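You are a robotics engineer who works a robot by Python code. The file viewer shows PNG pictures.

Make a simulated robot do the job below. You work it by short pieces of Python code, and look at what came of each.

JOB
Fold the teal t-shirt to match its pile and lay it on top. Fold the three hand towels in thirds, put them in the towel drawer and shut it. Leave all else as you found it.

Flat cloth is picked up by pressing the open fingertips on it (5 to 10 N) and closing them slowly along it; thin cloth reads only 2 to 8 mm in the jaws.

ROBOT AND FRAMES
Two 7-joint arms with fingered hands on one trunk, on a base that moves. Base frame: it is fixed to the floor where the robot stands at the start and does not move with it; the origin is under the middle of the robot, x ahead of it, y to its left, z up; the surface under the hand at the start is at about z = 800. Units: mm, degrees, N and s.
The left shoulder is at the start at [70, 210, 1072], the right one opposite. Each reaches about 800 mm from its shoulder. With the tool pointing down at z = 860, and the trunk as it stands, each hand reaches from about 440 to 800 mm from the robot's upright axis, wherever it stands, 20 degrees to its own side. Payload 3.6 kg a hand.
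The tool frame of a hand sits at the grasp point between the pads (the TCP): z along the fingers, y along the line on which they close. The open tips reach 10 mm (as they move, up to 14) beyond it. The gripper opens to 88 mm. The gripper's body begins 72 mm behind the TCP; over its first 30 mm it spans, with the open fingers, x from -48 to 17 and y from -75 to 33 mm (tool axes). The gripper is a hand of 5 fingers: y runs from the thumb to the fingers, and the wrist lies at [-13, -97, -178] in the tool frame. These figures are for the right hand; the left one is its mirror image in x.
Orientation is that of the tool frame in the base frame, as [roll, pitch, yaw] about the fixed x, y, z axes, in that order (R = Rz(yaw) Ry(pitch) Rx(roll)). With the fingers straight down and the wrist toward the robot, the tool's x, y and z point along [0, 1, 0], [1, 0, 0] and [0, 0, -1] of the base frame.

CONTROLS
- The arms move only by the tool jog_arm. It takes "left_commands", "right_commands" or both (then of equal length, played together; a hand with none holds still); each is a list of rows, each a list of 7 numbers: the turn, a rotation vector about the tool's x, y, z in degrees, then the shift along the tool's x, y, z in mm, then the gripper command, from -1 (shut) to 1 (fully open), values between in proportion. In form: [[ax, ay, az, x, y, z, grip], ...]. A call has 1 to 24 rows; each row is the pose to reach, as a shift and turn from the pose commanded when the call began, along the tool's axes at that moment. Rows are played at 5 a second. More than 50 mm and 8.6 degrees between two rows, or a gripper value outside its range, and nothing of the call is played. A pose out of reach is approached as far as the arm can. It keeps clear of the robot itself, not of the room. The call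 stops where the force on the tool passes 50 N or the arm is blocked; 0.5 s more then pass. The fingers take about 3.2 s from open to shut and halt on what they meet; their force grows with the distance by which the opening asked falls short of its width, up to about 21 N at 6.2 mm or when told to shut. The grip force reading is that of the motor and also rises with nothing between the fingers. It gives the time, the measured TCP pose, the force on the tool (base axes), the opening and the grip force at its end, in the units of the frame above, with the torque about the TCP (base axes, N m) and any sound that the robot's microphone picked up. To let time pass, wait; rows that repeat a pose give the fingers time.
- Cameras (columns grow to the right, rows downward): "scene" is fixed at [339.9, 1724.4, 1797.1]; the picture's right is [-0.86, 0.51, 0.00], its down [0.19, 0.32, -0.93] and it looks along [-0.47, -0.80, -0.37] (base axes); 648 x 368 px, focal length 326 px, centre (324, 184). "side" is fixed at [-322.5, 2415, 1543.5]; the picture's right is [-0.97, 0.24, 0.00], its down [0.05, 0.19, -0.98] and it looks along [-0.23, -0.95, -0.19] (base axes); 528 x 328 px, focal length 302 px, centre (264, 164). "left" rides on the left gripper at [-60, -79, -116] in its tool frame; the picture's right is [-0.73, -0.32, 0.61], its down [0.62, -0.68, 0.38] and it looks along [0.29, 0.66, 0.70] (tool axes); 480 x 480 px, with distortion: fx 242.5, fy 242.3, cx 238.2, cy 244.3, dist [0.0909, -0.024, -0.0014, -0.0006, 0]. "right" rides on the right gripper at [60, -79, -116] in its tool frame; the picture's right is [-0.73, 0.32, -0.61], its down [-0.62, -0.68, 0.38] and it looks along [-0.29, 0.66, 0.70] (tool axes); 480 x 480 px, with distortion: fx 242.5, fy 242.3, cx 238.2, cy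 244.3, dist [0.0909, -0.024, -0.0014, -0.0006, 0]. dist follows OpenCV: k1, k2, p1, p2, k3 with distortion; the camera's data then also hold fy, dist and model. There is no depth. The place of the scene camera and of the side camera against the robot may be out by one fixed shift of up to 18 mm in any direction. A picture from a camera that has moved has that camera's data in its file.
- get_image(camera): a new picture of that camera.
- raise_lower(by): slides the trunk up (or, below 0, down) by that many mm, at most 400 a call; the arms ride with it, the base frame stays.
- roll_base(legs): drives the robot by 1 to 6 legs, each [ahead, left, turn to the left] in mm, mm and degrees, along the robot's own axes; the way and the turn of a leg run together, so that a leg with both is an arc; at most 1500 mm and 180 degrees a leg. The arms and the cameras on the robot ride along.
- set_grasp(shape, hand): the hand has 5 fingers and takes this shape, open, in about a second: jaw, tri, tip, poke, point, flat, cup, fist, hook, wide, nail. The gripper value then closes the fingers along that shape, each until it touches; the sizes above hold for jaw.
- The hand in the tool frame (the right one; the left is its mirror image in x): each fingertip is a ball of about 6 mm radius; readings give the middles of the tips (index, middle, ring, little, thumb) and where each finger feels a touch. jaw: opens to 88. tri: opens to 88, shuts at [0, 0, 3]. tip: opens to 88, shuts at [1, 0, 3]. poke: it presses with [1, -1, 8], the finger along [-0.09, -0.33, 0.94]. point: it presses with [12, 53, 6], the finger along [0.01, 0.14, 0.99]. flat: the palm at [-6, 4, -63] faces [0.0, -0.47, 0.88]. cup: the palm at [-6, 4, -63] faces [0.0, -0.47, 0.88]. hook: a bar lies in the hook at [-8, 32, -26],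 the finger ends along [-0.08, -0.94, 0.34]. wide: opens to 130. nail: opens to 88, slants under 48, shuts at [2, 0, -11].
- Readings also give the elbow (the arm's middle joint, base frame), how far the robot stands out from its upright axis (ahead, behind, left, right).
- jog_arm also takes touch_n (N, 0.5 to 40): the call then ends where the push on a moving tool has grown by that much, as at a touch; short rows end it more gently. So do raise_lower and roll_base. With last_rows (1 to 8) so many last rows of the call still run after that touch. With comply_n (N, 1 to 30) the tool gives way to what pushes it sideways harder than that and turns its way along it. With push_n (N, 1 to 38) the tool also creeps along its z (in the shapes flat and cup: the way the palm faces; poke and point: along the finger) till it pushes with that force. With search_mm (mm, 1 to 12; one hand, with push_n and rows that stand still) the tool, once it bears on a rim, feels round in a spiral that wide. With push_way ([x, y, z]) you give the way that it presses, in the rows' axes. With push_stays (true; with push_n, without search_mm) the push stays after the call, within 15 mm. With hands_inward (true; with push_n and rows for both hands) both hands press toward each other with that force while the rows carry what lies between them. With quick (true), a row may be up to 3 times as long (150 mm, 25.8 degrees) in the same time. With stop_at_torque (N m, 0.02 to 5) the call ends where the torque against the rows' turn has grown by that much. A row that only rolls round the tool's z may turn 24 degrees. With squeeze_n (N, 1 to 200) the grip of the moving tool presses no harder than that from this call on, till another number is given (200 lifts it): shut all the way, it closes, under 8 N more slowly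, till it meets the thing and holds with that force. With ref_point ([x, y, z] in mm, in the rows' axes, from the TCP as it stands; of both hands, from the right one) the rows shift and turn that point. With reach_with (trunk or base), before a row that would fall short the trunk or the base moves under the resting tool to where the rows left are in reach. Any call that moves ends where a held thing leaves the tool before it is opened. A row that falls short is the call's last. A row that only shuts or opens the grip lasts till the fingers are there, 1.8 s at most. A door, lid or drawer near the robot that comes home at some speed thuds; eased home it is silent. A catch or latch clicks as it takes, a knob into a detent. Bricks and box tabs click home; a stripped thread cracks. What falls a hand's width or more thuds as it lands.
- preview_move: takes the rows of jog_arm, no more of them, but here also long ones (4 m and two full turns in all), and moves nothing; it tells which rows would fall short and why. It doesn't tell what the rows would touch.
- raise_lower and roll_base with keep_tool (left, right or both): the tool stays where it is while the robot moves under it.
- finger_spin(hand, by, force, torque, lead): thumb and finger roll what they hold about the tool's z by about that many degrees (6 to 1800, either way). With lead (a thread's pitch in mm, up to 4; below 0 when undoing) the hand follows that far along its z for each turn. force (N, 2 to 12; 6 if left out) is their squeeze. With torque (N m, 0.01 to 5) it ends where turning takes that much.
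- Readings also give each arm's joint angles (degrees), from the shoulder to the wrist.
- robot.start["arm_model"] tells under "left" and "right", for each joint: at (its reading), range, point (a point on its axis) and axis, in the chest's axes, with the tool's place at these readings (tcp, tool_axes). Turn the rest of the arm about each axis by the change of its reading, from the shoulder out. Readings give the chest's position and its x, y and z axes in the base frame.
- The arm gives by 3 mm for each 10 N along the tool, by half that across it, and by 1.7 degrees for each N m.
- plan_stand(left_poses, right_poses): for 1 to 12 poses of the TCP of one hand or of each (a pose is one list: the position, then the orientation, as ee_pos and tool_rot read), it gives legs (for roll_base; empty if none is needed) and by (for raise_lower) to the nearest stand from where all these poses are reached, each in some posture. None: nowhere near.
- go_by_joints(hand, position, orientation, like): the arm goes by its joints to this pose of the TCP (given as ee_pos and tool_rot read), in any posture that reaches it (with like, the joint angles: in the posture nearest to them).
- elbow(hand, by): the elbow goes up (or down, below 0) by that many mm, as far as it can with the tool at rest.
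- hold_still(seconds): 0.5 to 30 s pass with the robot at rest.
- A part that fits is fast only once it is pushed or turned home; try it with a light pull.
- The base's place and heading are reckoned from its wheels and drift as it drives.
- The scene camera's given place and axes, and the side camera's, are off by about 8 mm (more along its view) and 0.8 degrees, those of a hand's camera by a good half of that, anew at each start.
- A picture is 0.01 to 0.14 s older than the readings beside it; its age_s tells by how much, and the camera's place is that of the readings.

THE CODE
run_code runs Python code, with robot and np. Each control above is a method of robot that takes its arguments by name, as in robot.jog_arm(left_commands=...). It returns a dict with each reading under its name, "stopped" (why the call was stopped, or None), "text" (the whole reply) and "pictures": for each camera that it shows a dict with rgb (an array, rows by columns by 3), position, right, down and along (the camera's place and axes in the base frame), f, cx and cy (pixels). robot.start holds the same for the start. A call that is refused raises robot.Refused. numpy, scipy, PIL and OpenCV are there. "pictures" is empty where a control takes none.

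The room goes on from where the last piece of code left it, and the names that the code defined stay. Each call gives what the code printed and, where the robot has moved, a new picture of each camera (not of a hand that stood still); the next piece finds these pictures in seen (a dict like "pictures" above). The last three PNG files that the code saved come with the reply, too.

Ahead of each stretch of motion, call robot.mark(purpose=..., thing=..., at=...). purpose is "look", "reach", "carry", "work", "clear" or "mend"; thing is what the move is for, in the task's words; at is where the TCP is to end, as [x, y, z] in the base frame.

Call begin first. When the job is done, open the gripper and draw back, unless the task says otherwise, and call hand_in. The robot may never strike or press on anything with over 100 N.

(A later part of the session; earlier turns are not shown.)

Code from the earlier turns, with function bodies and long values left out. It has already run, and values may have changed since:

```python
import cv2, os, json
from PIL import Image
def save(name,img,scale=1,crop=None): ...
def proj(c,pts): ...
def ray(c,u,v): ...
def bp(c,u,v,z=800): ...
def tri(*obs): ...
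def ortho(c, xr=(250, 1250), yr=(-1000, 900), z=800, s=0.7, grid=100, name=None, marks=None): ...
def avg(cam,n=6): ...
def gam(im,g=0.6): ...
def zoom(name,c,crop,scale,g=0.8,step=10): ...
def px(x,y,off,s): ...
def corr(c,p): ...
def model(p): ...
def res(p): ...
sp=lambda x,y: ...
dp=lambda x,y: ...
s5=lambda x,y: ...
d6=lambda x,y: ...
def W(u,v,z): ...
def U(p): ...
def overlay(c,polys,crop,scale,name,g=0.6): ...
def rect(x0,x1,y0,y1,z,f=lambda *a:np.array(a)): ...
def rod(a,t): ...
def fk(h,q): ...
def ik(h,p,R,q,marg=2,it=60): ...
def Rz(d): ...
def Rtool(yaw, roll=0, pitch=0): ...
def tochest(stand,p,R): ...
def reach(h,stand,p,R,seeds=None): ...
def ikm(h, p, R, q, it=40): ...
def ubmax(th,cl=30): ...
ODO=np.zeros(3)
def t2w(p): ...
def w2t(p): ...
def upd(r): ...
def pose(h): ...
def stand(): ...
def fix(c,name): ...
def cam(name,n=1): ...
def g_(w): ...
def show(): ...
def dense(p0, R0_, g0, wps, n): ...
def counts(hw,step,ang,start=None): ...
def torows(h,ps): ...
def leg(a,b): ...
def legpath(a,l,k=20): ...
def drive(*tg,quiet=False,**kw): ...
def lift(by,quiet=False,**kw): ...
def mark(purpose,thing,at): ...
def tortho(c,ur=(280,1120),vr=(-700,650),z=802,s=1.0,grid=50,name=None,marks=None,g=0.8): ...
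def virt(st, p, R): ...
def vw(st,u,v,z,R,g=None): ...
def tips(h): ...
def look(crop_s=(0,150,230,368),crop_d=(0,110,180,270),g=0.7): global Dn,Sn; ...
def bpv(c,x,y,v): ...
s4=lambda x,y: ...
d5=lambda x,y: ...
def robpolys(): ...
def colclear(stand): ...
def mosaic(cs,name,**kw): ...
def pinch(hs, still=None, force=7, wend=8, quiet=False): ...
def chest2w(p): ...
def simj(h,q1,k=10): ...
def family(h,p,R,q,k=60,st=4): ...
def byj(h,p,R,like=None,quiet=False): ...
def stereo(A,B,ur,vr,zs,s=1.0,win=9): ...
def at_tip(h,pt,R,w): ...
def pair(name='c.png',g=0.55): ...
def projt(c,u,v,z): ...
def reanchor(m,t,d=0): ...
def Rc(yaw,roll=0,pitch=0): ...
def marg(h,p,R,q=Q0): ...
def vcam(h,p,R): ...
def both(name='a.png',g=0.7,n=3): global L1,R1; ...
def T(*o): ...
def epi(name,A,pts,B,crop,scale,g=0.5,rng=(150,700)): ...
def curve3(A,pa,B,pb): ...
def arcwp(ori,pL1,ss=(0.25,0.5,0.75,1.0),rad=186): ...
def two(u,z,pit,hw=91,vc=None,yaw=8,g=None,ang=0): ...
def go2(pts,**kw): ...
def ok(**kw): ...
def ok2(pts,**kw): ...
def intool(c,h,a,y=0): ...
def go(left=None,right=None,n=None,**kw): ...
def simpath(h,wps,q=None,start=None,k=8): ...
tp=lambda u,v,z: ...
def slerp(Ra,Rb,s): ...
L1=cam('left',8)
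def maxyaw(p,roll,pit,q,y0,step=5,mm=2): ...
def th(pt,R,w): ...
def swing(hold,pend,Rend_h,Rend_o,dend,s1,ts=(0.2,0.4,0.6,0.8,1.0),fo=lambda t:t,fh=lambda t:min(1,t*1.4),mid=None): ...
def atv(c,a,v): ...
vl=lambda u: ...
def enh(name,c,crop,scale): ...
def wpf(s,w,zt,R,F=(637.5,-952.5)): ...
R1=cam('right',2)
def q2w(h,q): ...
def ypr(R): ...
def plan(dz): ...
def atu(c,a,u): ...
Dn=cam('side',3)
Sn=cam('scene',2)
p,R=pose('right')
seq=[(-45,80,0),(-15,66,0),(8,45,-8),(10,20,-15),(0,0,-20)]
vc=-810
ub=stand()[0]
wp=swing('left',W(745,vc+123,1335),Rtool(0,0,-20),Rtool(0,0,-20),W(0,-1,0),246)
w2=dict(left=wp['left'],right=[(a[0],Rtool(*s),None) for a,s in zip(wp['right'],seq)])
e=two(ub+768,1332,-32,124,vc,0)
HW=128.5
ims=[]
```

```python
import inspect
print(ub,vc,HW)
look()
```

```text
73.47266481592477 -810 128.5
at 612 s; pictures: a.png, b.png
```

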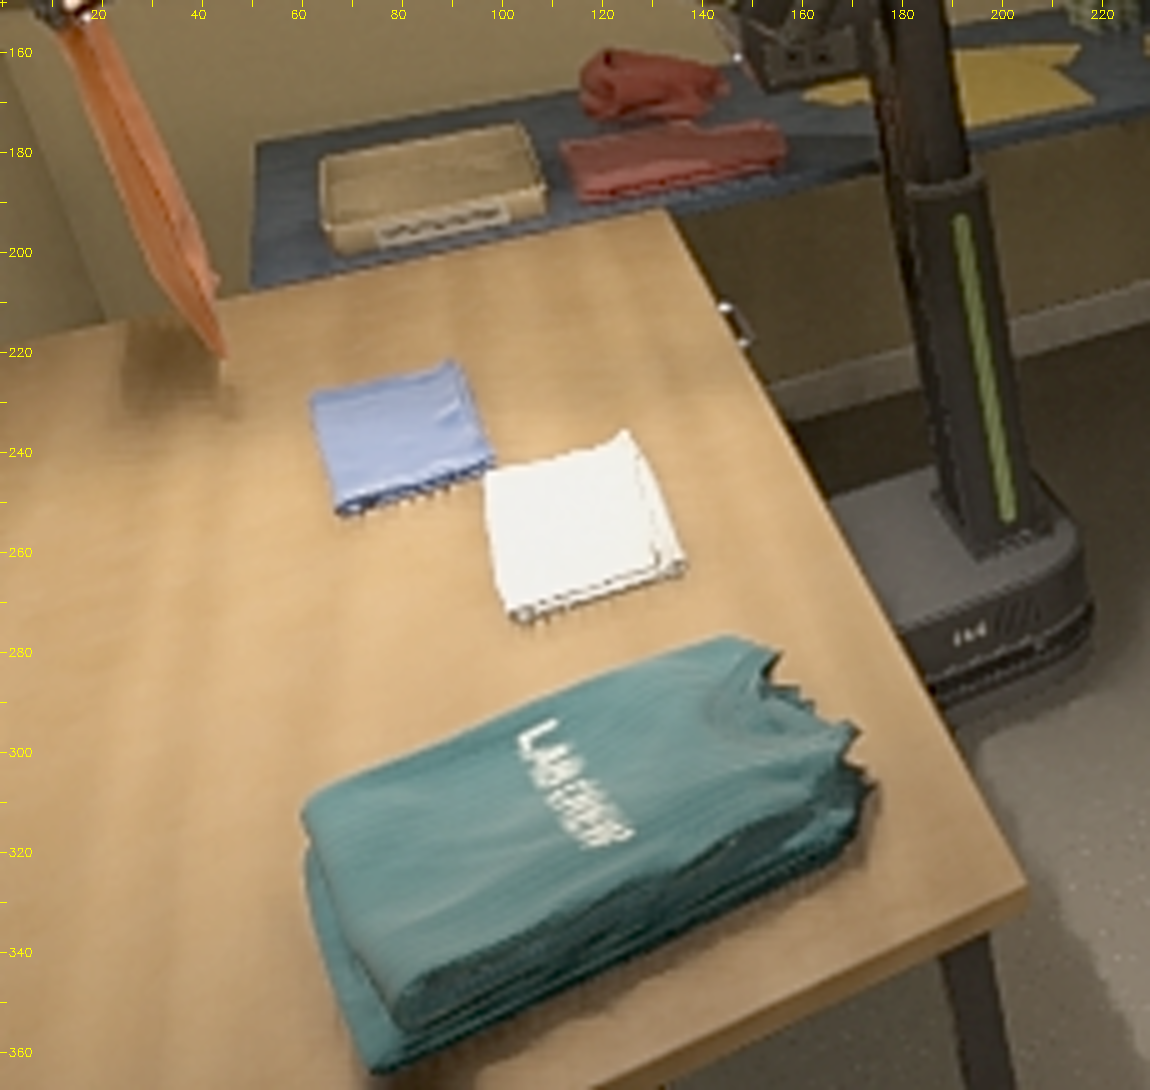

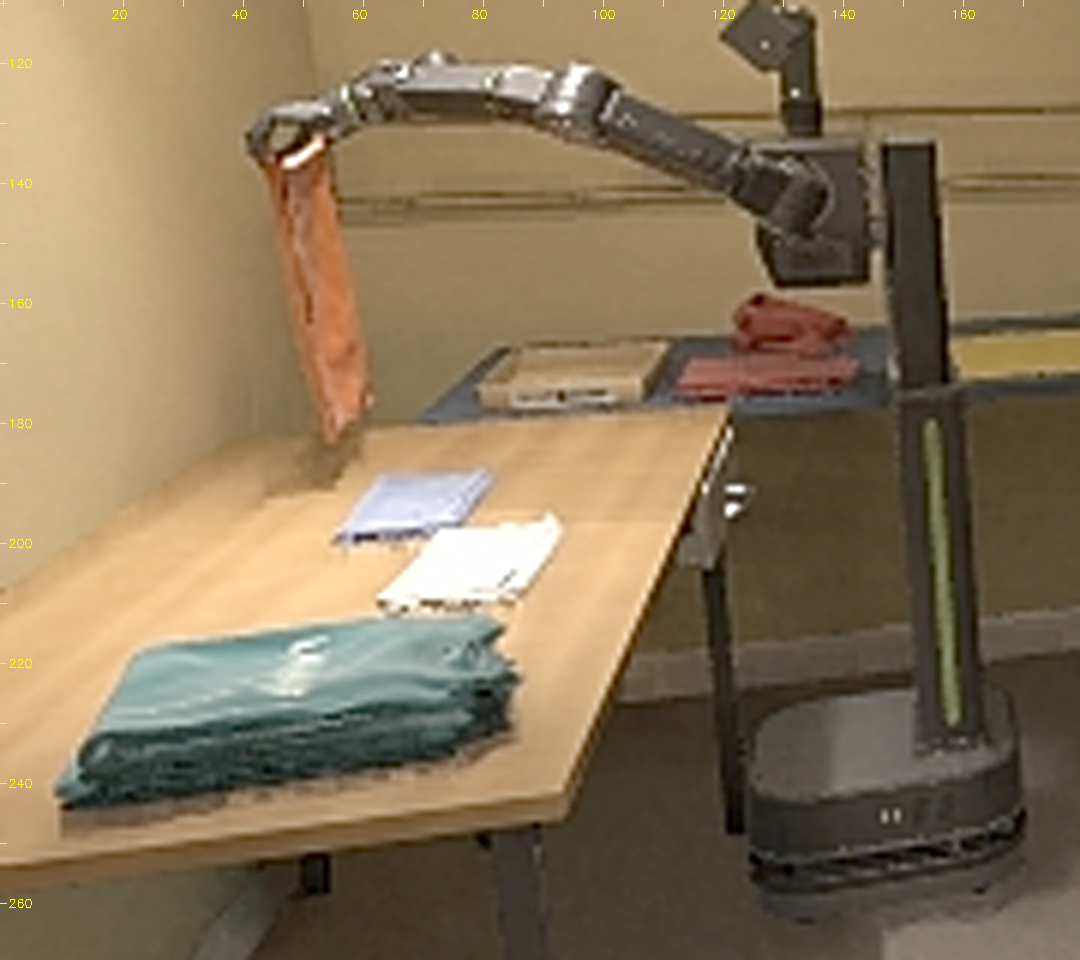

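```python
pts=[two(830,1236,-32,HW,vc,0),two(742,1211,-30,HW,vc,0),two(668,1165,-24,HW,vc,0)]
print(ok2(pts))
mark('work','orange hand towel',W(508,vc,985))
go2(pts,n=[2,5,5])
look(crop_s=(0,140,150,280),crop_d=(20,120,130,220))
```

```text
True
t 615.0 stopped None stand [  73.5 -785.7   -0.5 1219.4]
left [ 668.4 -682.7 1163.9] yaw 0 z [0.41, 0.0, -0.91] F [ 1.6  0.5 -0.1] w 0.0 gf 21.0 q [130, 33, -126, 114, 49, -60, 99]
right [ 667.4 -937.5 1165. ] yaw -0 z [0.4, 0.0, -0.91] F [ 0.2  0.4 -0.5] w 4.5 gf 21.1 q [98, 48, -86, 116, 42, -74, 73]
at 616 s; pictures: scene, right, left, side, a.png, b.png
```

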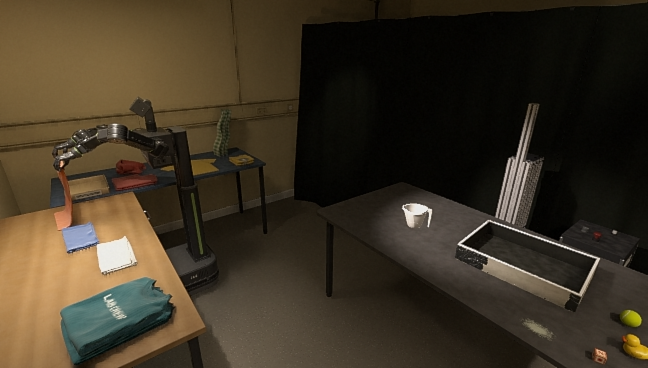

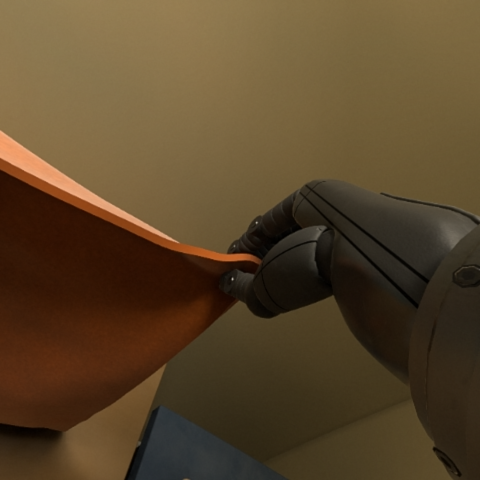

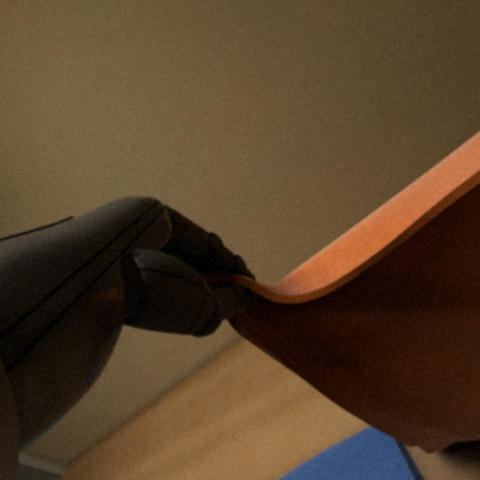

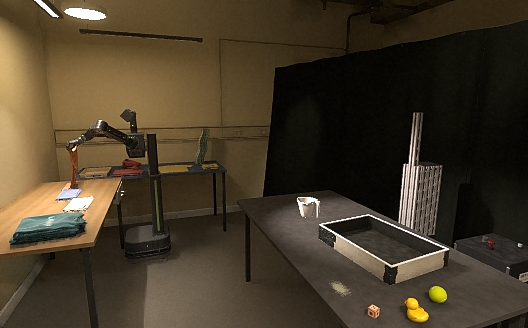

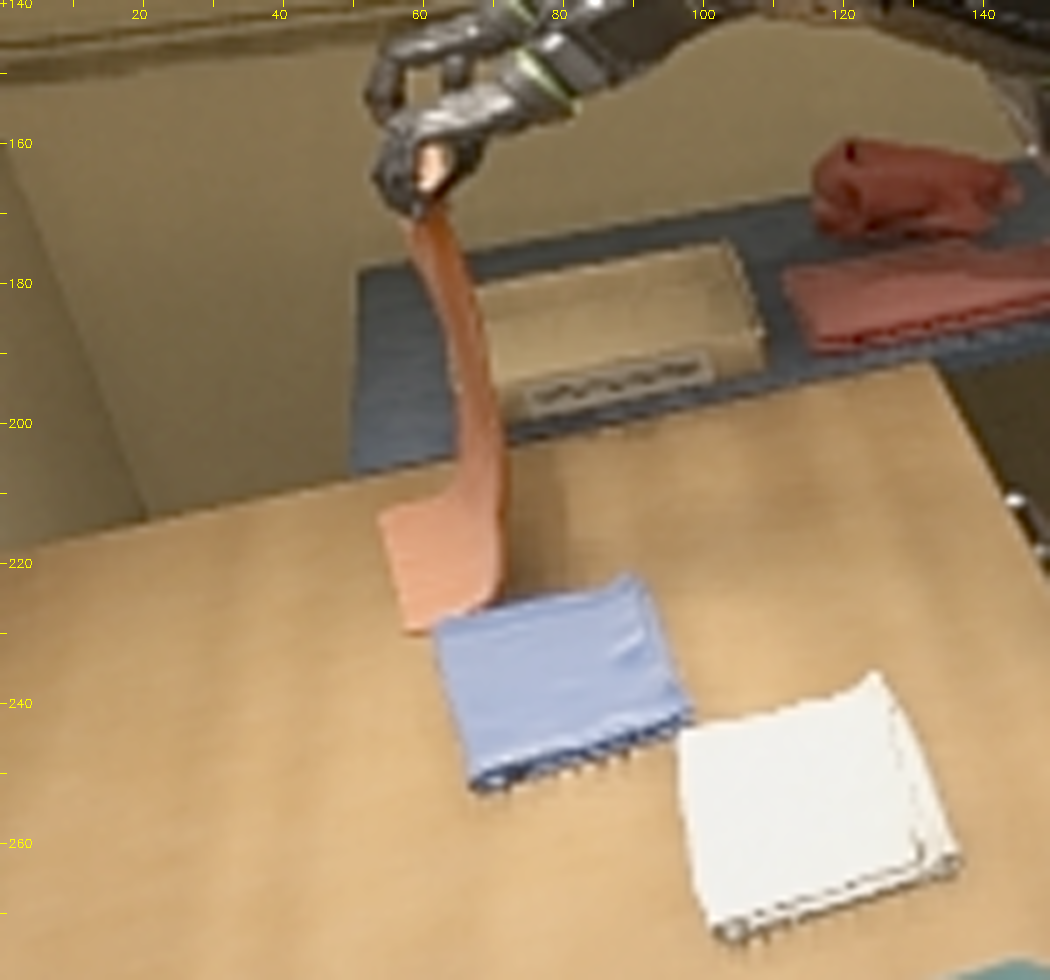

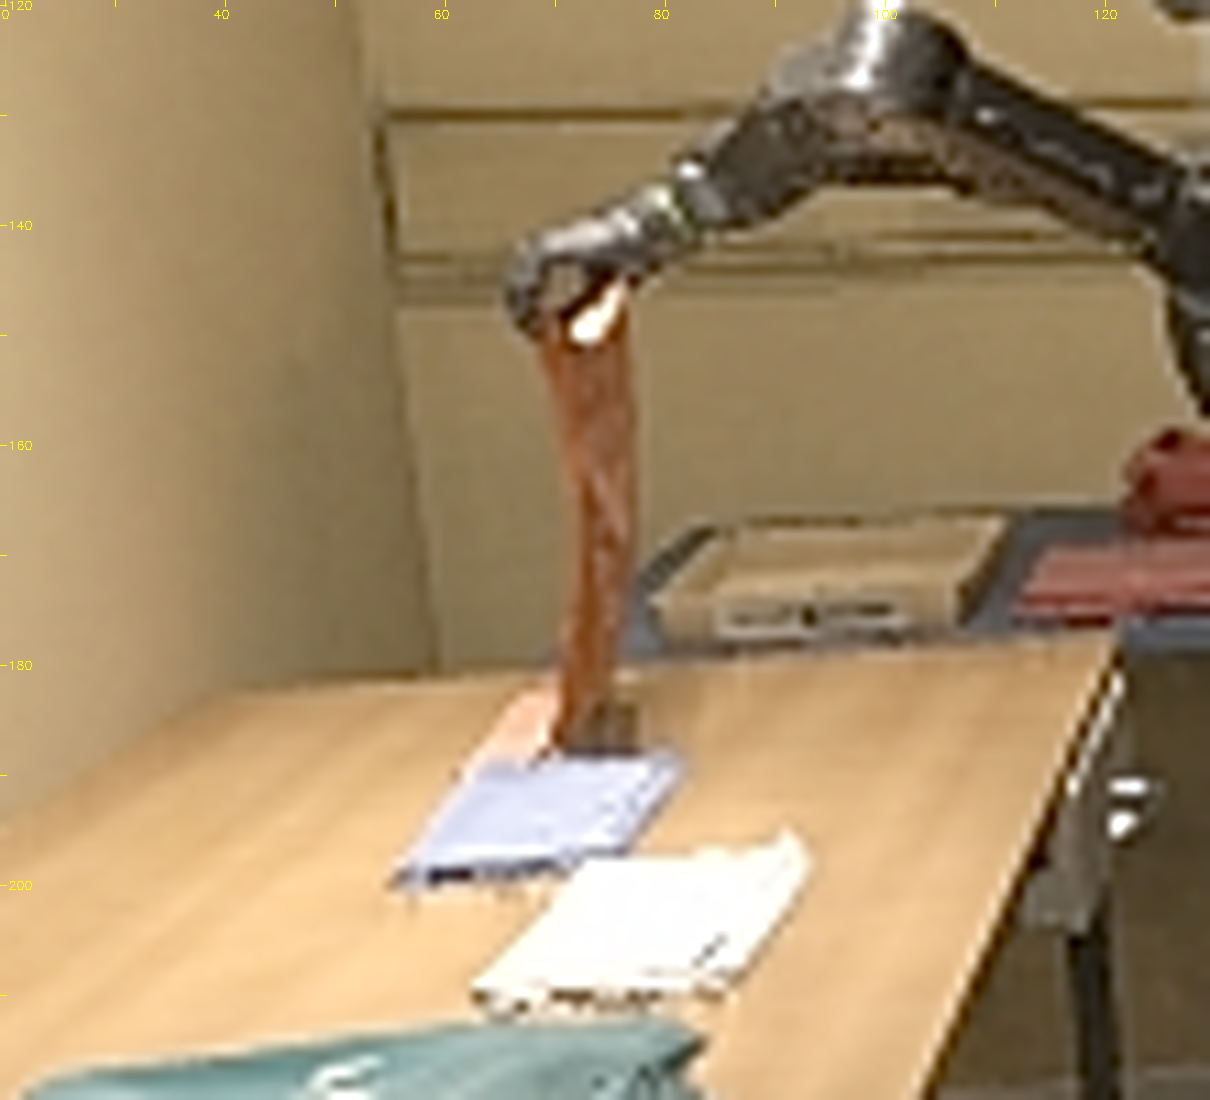

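```python
print('FL',U(bp(Sn,57.2,229.7,804)),'FR',U(bp(Sn,53.6,212.9,804)))
print('blue FR',U(bp(Sn,62,228.3,816)))
for h in('left','right'):print(h,U(pose(h)[0]))
print(proj(Sn,pose('left')[0]),proj(Sn,pose('right')[0]))
print(ODO)
```

```text
FL [ 775.4 -659.4  804. ] FR [ 794.9 -950.   804. ]
blue FR [ 749.6 -634.8  816. ]
left [ 668.4 -682.7 1163.9]
right [ 667.4 -937.5 1165. ]
[ 61.5 168.5] [ 61.4 157.8]
[-7.4  3.2  1. ]
at 616 s; pictures: none, as the robot has not moved
```

```python
s=stand()
drive((26,s[1]-5,s[2]),quiet=True)
ub=stand()[0];print(stand())
pts=[two(568,1102,-18,HW,-813,0,ang=1),two(468,985,-6,HW,-818,0,ang=2)]
print(ok2(pts))
go2(pts,n=[4,6])
look(crop_s=(30,160,150,260),crop_d=(40,140,130,220))
```

```text
[  30.5 -789.3   -0.5 1219.3]
True
t 621.9 stopped None stand [  30.5 -789.3   -0.5 1220.2]
left [ 462.1 -689.9  986.1] yaw 2 z [0.11, 0.0, -0.99] F [ 0.5 -0.3  0.3] w 0.0 gf 20.6 q [115, 32, -131, 137, 40, -73, 122]
right [ 472. -946.  986.] yaw 2 z [0.1, 0.0, -0.99] F [-0.4  0.2  0.1] w 4.5 gf 21.1 q [88, 56, -103, 138, 34, -77, 89]
at 622 s; pictures: scene, right, left, side, a.png, b.png
```

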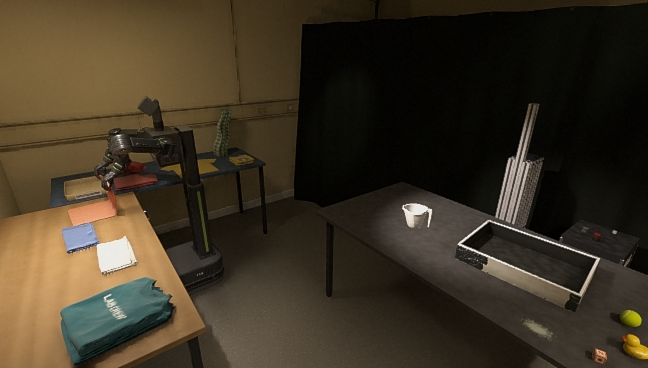

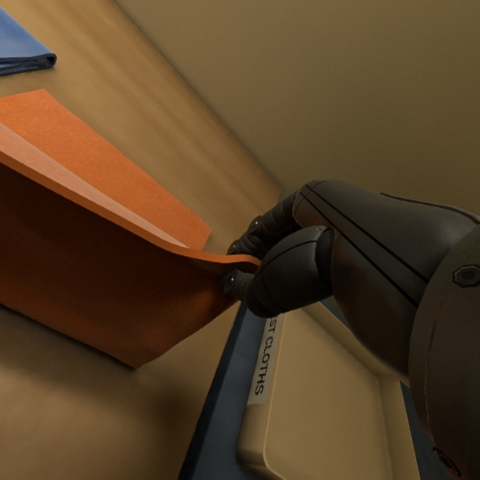

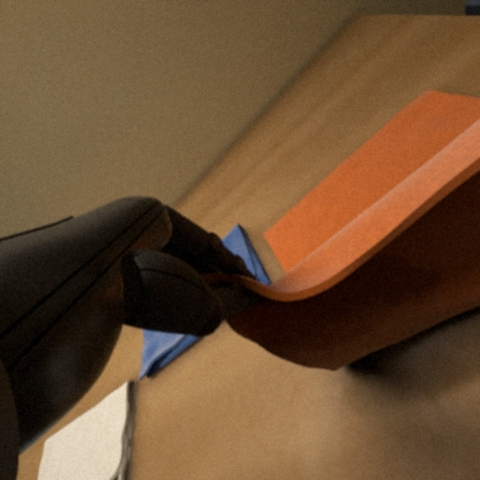

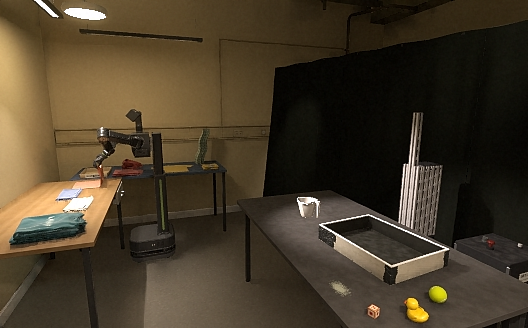

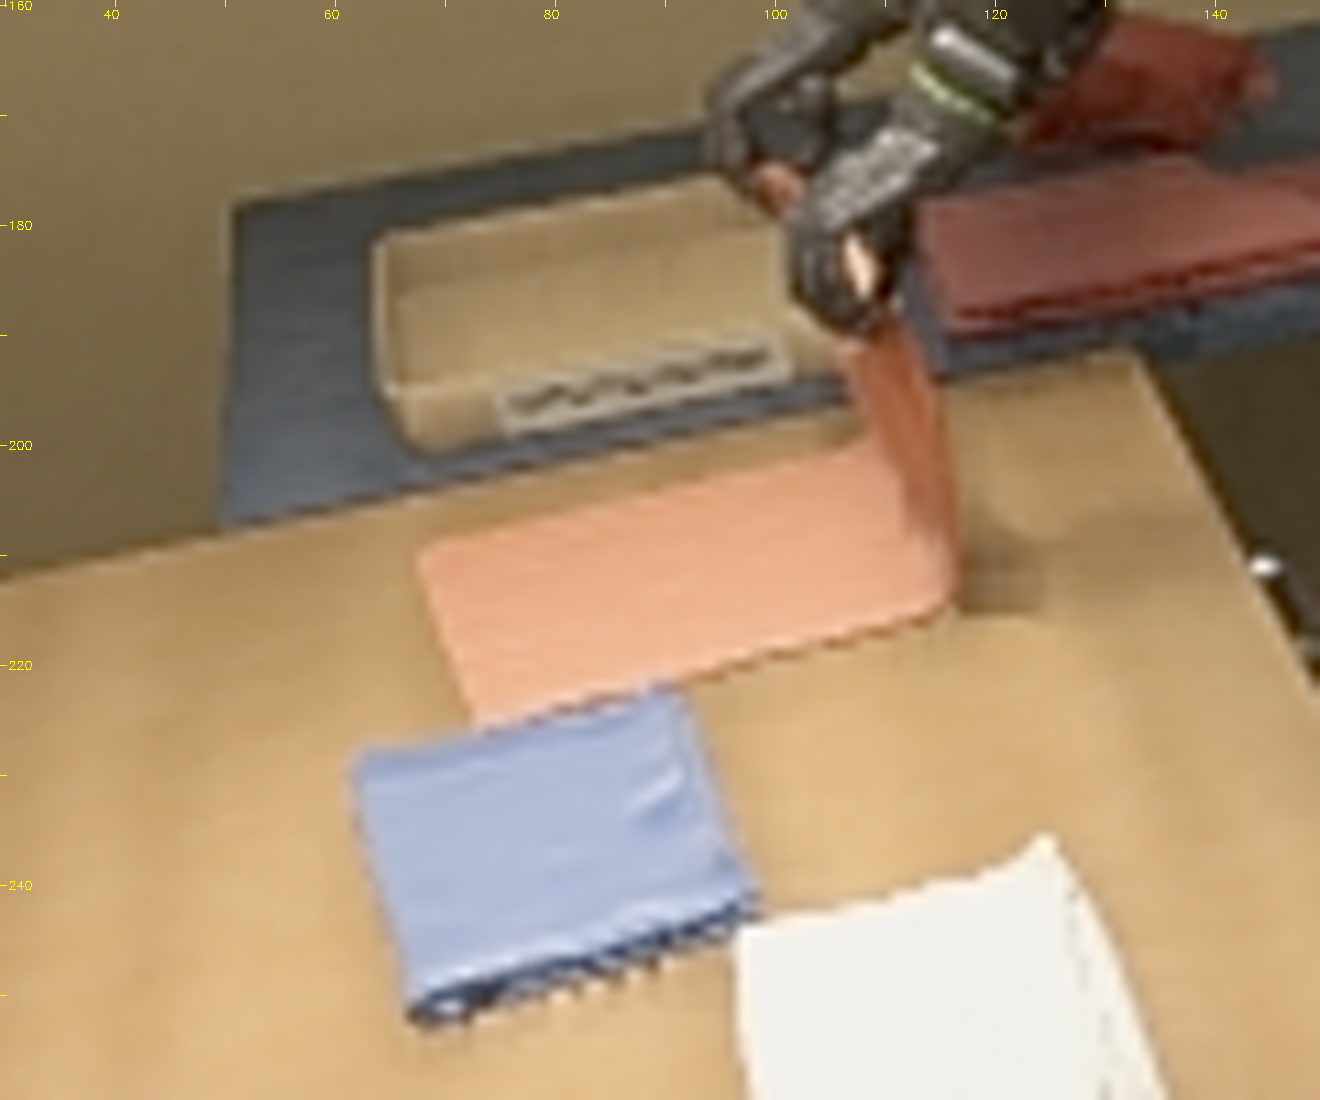

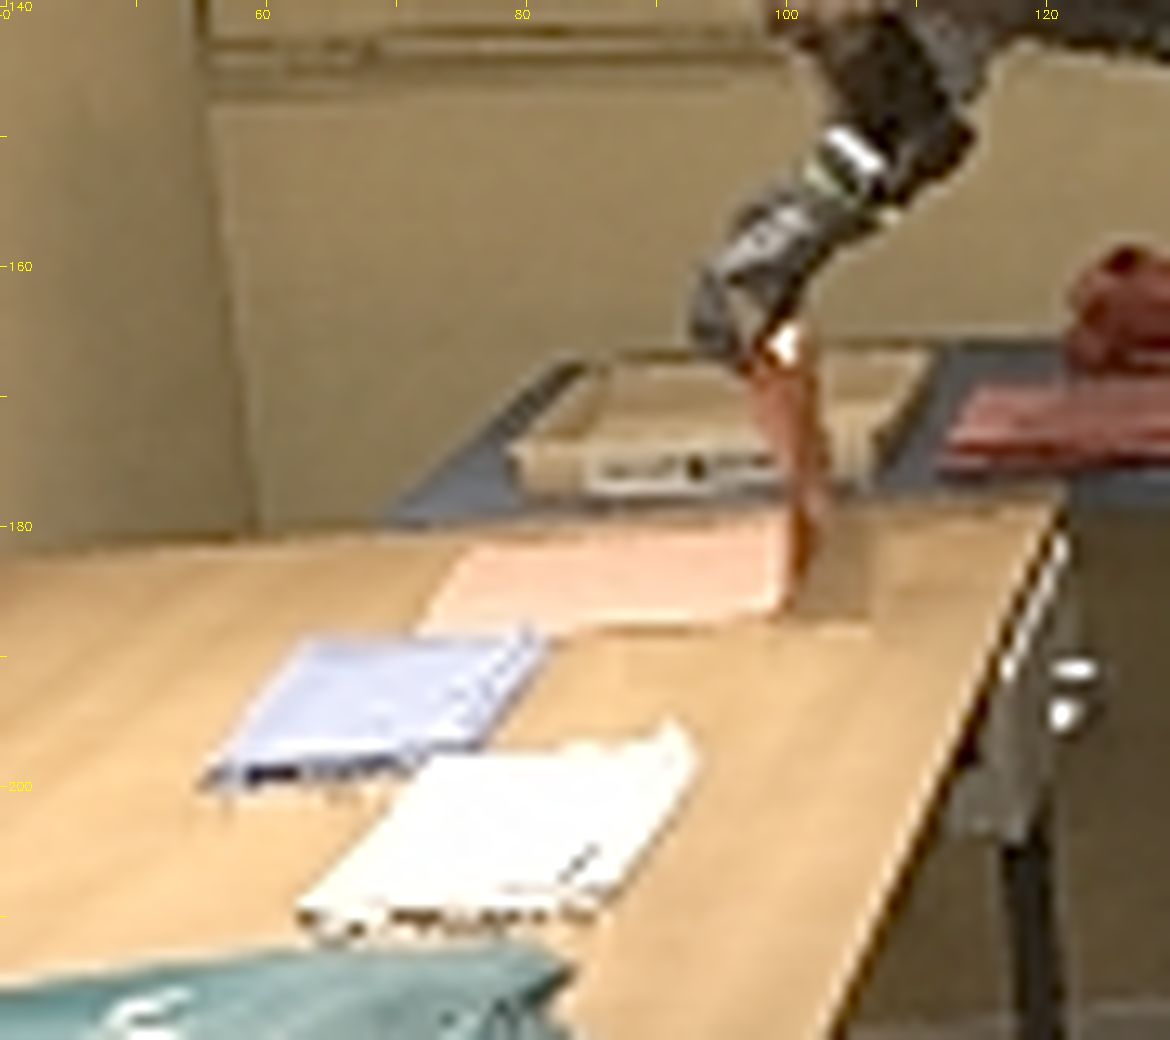

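```python
both()
print('scene FL',U(bp(Sn,73.2,226,804)),'FR',U(bp(Sn,67.3,209.6,804)),'bend',U(bp(Sn,114.5,215,803)))
print('R FL',U(bp(R1,44,89,804)),'FR',U(bp(R1,212,230,804)),'bend',U(bp(R1,136,367,802)))
print('L FL',U(bp(L1,264,234,804)),'FR',U(bp(L1,429,91,804)),'bend',U(bp(L1,336,369,802)))
print(T((R1,44,89),(L1,264,234)),T((R1,212,230),(L1,429,91)))
```

```text
scene FL [ 697.2 -657.2  804. ] FR [ 721.4 -956.2  804. ] bend [ 476.2 -676.9  803. ]
R FL [ 691.2 -666.6  804. ] FR [ 702.3 -961.8  804. ] bend [ 462.2 -971.3  802. ]
L FL [ 686.4 -665.3  804. ] FR [ 698.  -960.1  804. ] bend [ 455.2 -666.3  802. ]
(array([ 694.6, -663.3,  798.6]), array([1.7, 1.7])) (array([ 701.6, -961.8,  802.7]), array([1.5, 1.5]))
at 622 s; pictures: a.png
```

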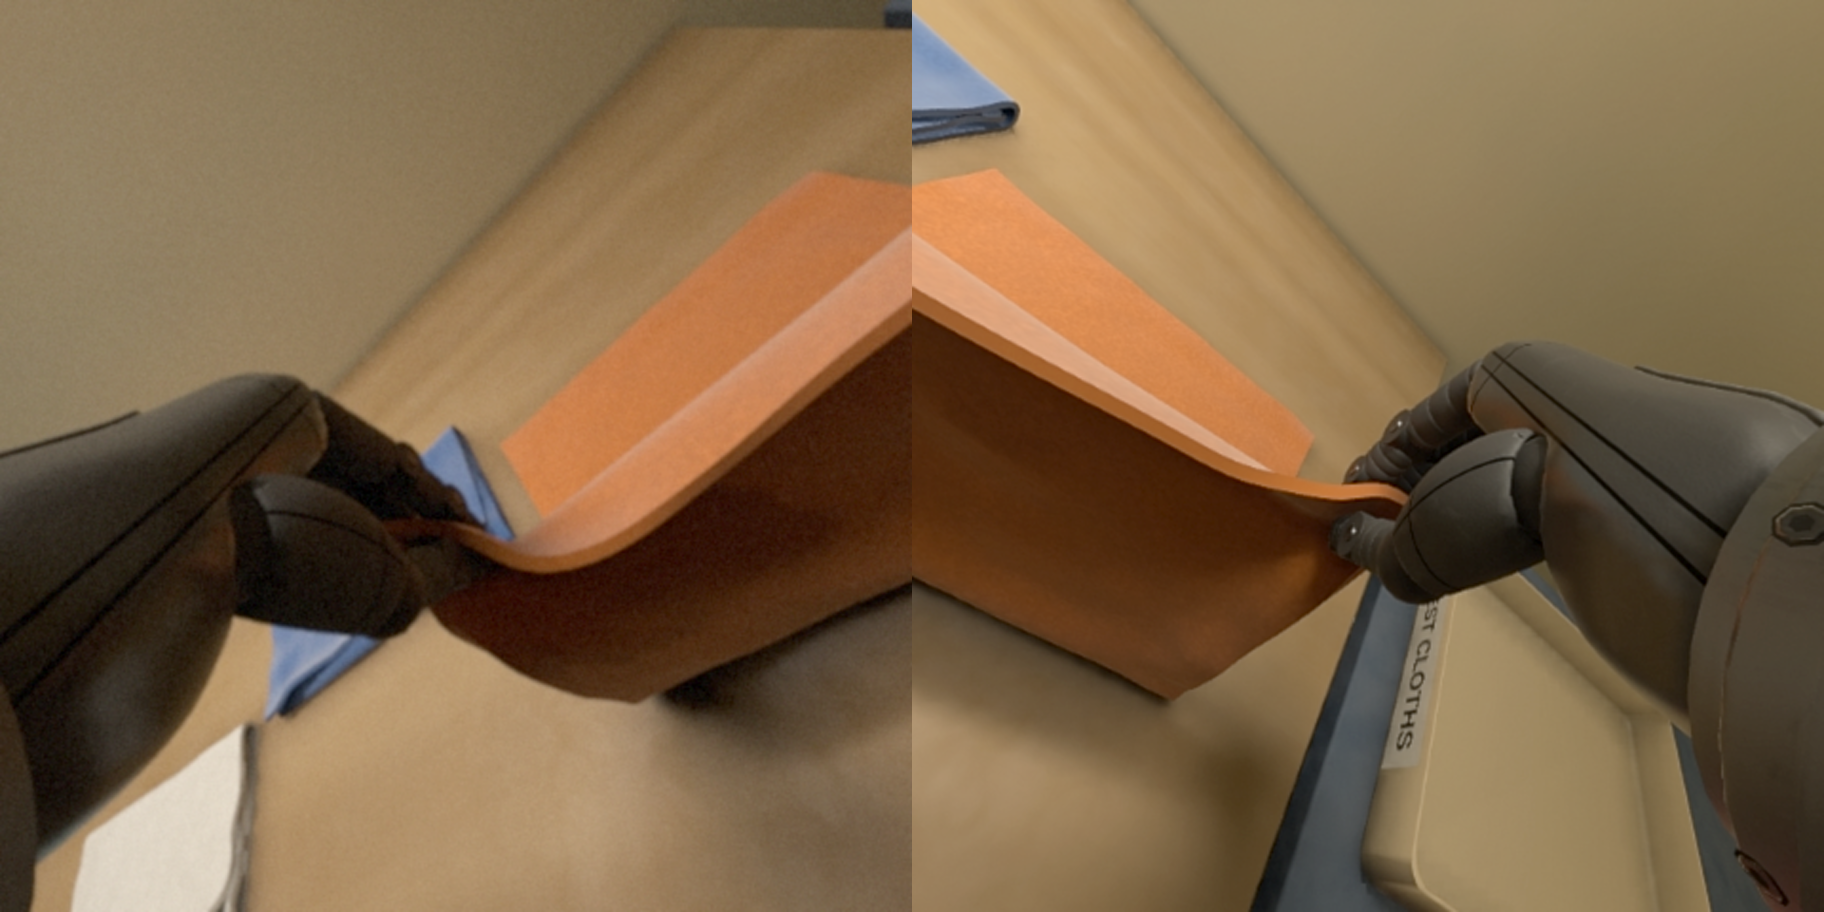

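```python
zoom('a.png',Sn,(85,165,130,225),18,0.8,step=5)
zoom('b.png',L1,(180,220,420,400),6,0.5)
zoom('c.png',R1,(100,200,300,390),6,0.6)
```

```text
at 622 s; pictures: a.png, b.png, c.png
```

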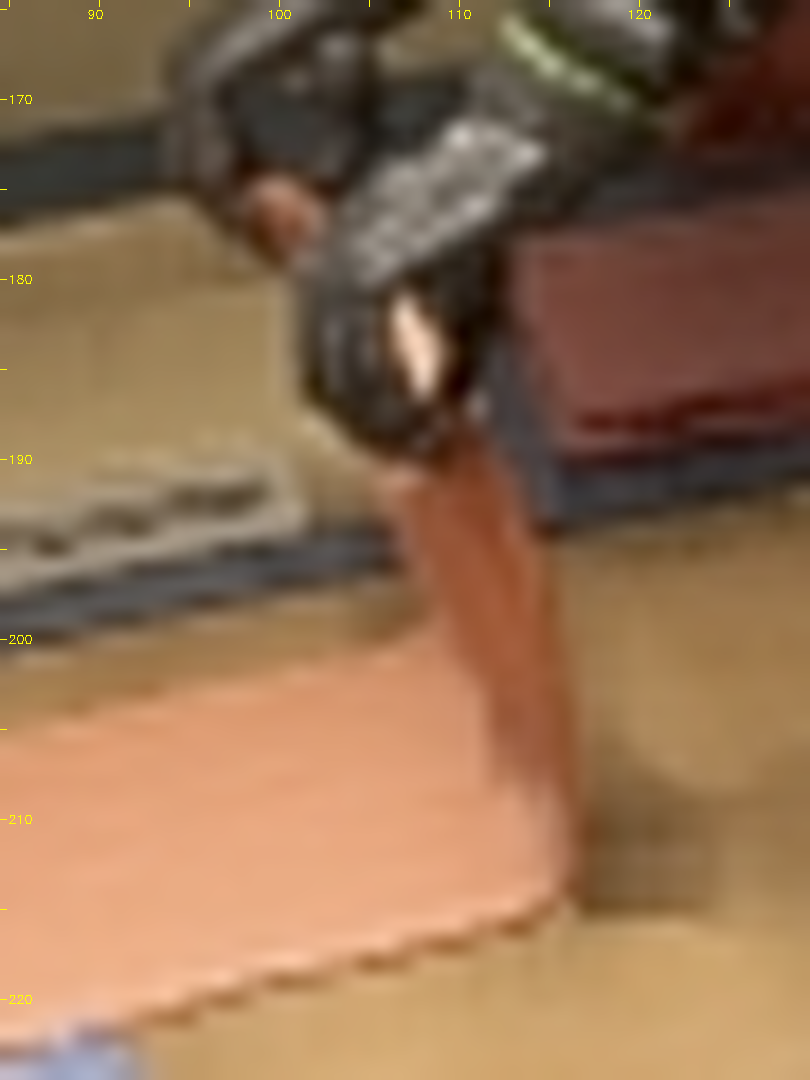

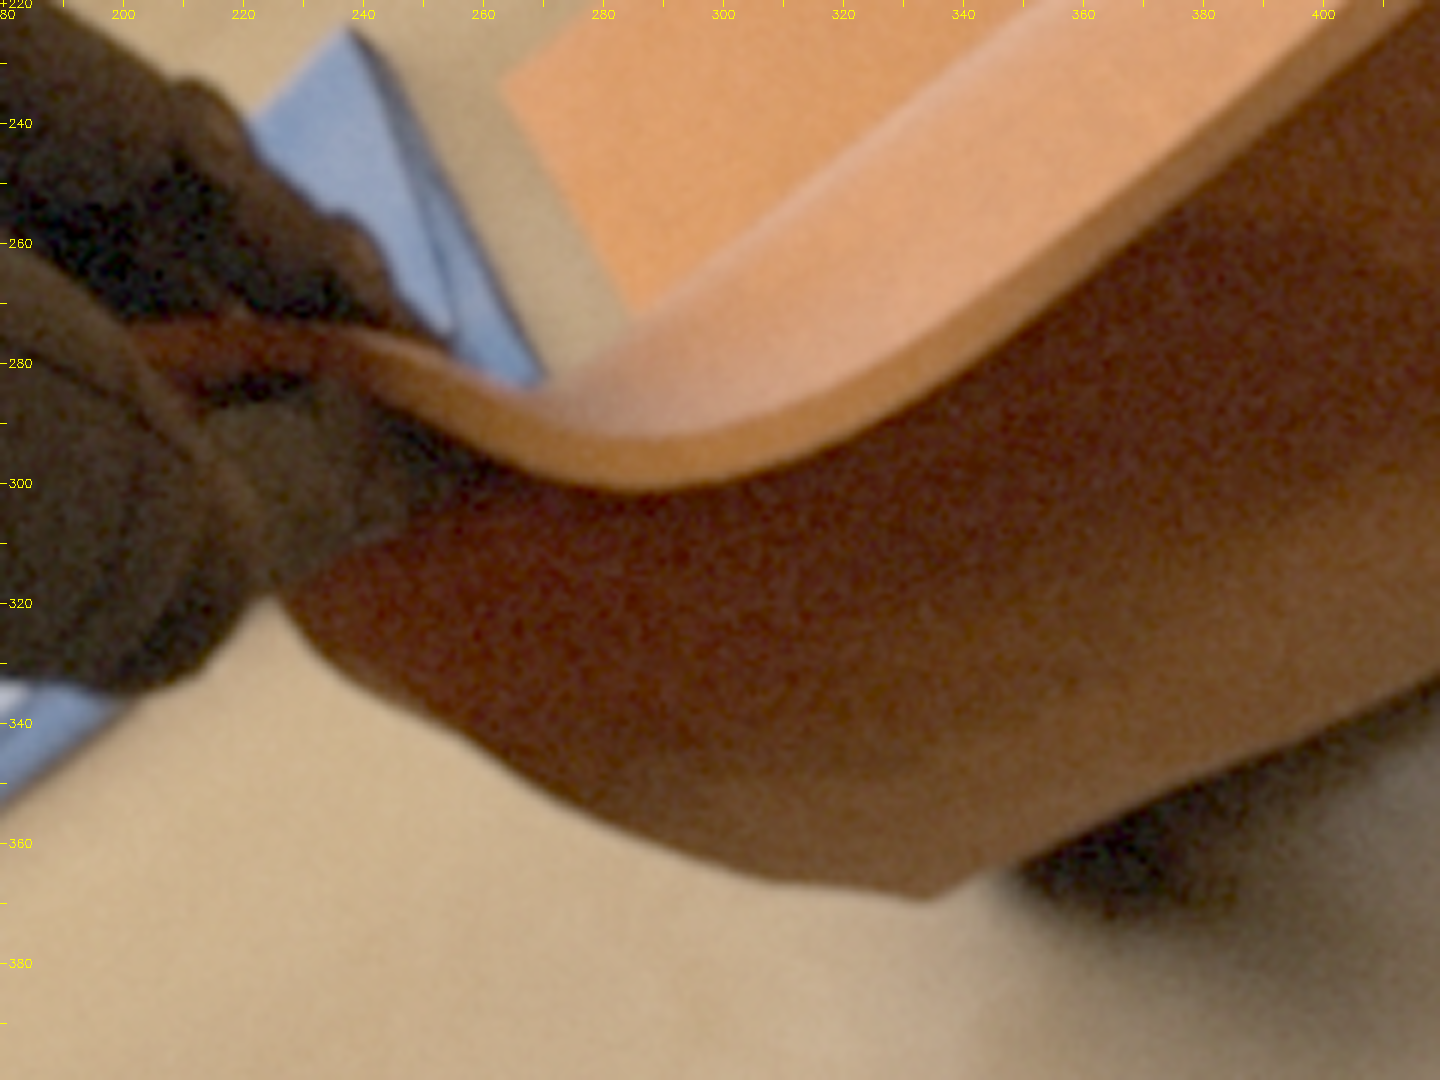

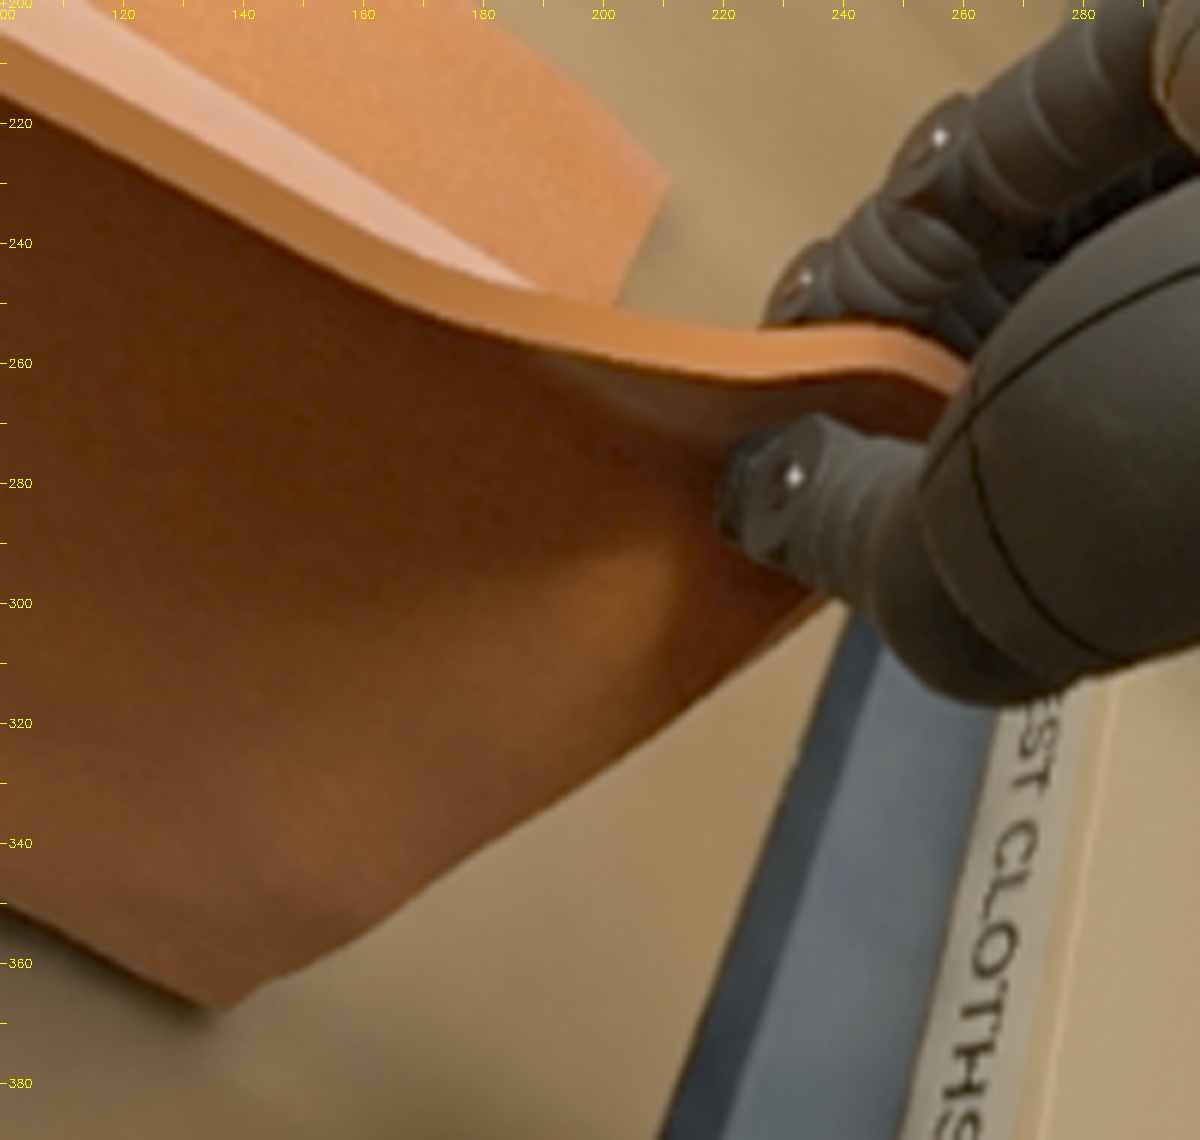

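```python
for p in [(73.2,226),(90,221.3),(105,217.5),(113,215.5),(115.8,213),(116,208),(115,200),(113,194),(110.5,189),(108.3,186),(106.8,181)]:
    print(p,atv(Sn,p,-668))
print('L edge')
for p in [(264,234),(334,369),(305,365),(280,357),(255,342),(232,327)]:print(p,atv(L1,p,-671))
print('R edge')
for p in [(212,230),(136,367),(160,355),(185,338),(210,320),(237,299)]:print(p,atv(R1,p,-967))
curve3(L1,[(340,277),(380,248),(420,217),(470,180)],R1,[(0,162),(50,187),(100,210),(140,232),(170,247),(200,255)])
```

```text
(73.2, 226) [ 698. -668.  799.]
(90, 221.3) [ 611. -668.  804.]
(105, 217.5) [ 530. -668.  805.]
(113, 215.5) [ 485. -668.  806.]
(115.8, 213) [ 467. -668.  818.]
(116, 208) [ 459. -668.  852.]
(115, 200) [ 453. -668.  908.]
(113, 194) [ 455. -668.  951.]
(110.5, 189) [ 461. -668.  987.]
(108.3, 186) [ 469. -668. 1010.]
(106.8, 181) [ 469. -668. 1044.]
L edge
(264, 234) [ 666. -671.  823.]
(334, 369) [ 450. -671.  824.]
(305, 365) [ 444. -671.  889.]
(280, 357) [ 444. -671.  926.]
(255, 342) [ 449. -671.  954.]
(232, 327) [ 454. -671.  975.]
R edge
(212, 230) [ 727. -967.  782.]
(136, 367) [ 458. -967.  818.]
(160, 355) [ 460. -967.  867.]
(185, 338) [ 467. -967.  903.]
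(210, 320) [ 475. -967.  935.]
(237, 299) [ 484. -967.  963.]
(340, 277) [  0. 162.] [ 559. -726.  788.] 10.6
(380, 248) [  0. 162.] [ 507. -776.  878.] 6.4
(420, 217) [  0. 162.] [ 481. -801.  924.] 3.8
(470, 180) [  0. 162.] [ 462. -818.  955.] 2.2
at 622 s; pictures: none, as the robot has not moved
```

```python
uF=696;an=2.0
def f1(u,z,p,g=None,hw=HW-1): return two(u,z,p,hw,-814-(uF-u)*np.tan(np.radians(1.2)),0,g,ang=an)
fold1=[(411,930,-2),(428,908,4),(468,886,12),(496,856,20),(511,828,26)]
pts=[f1(*a) for a in fold1]
print(ok2(pts))
```

```text
True
at 622 s; pictures: scene, side
```

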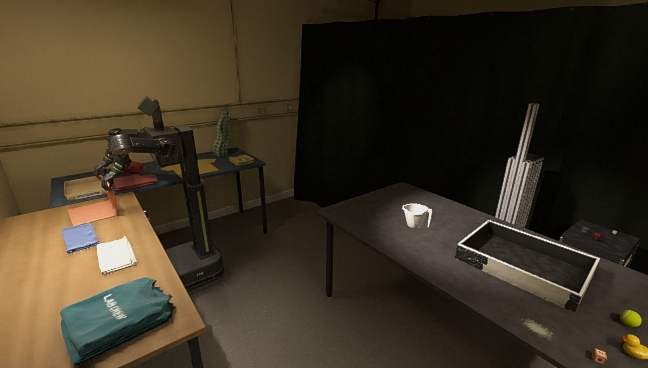

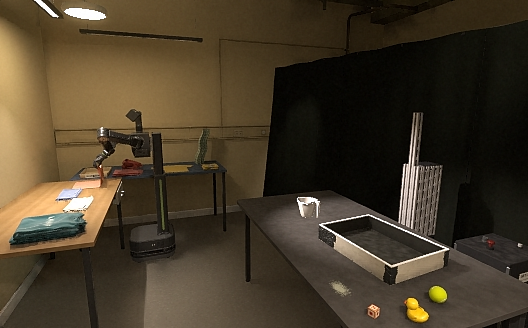

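```python
mark('work','orange hand towel',W(511,-818,828))
go2(pts[:3],n=[4,2,3])
both()
look(crop_s=(55,170,145,240),crop_d=(60,150,130,210))
```

```text
t 624.5 stopped None stand [  30.5 -789.3   -0.5 1219.3]
left [ 463.4 -690.6  885.9] yaw 2 z [-0.21, -0.0, -0.98] F [-0.  -1.2  0.2] w 0.0 gf 20.8 q [98, 33, -127, 120, 50, -62, 106]
right [ 472.4 -946.1  886.1] yaw 2 z [-0.21, -0.0, -0.98] F [-0.2 -0.1  0.4] w 4.5 gf 21.2 q [82, 50, -108, 121, 46, -66, 82]
at 625 s; pictures: scene, right, left, side, a.png, b.png
```

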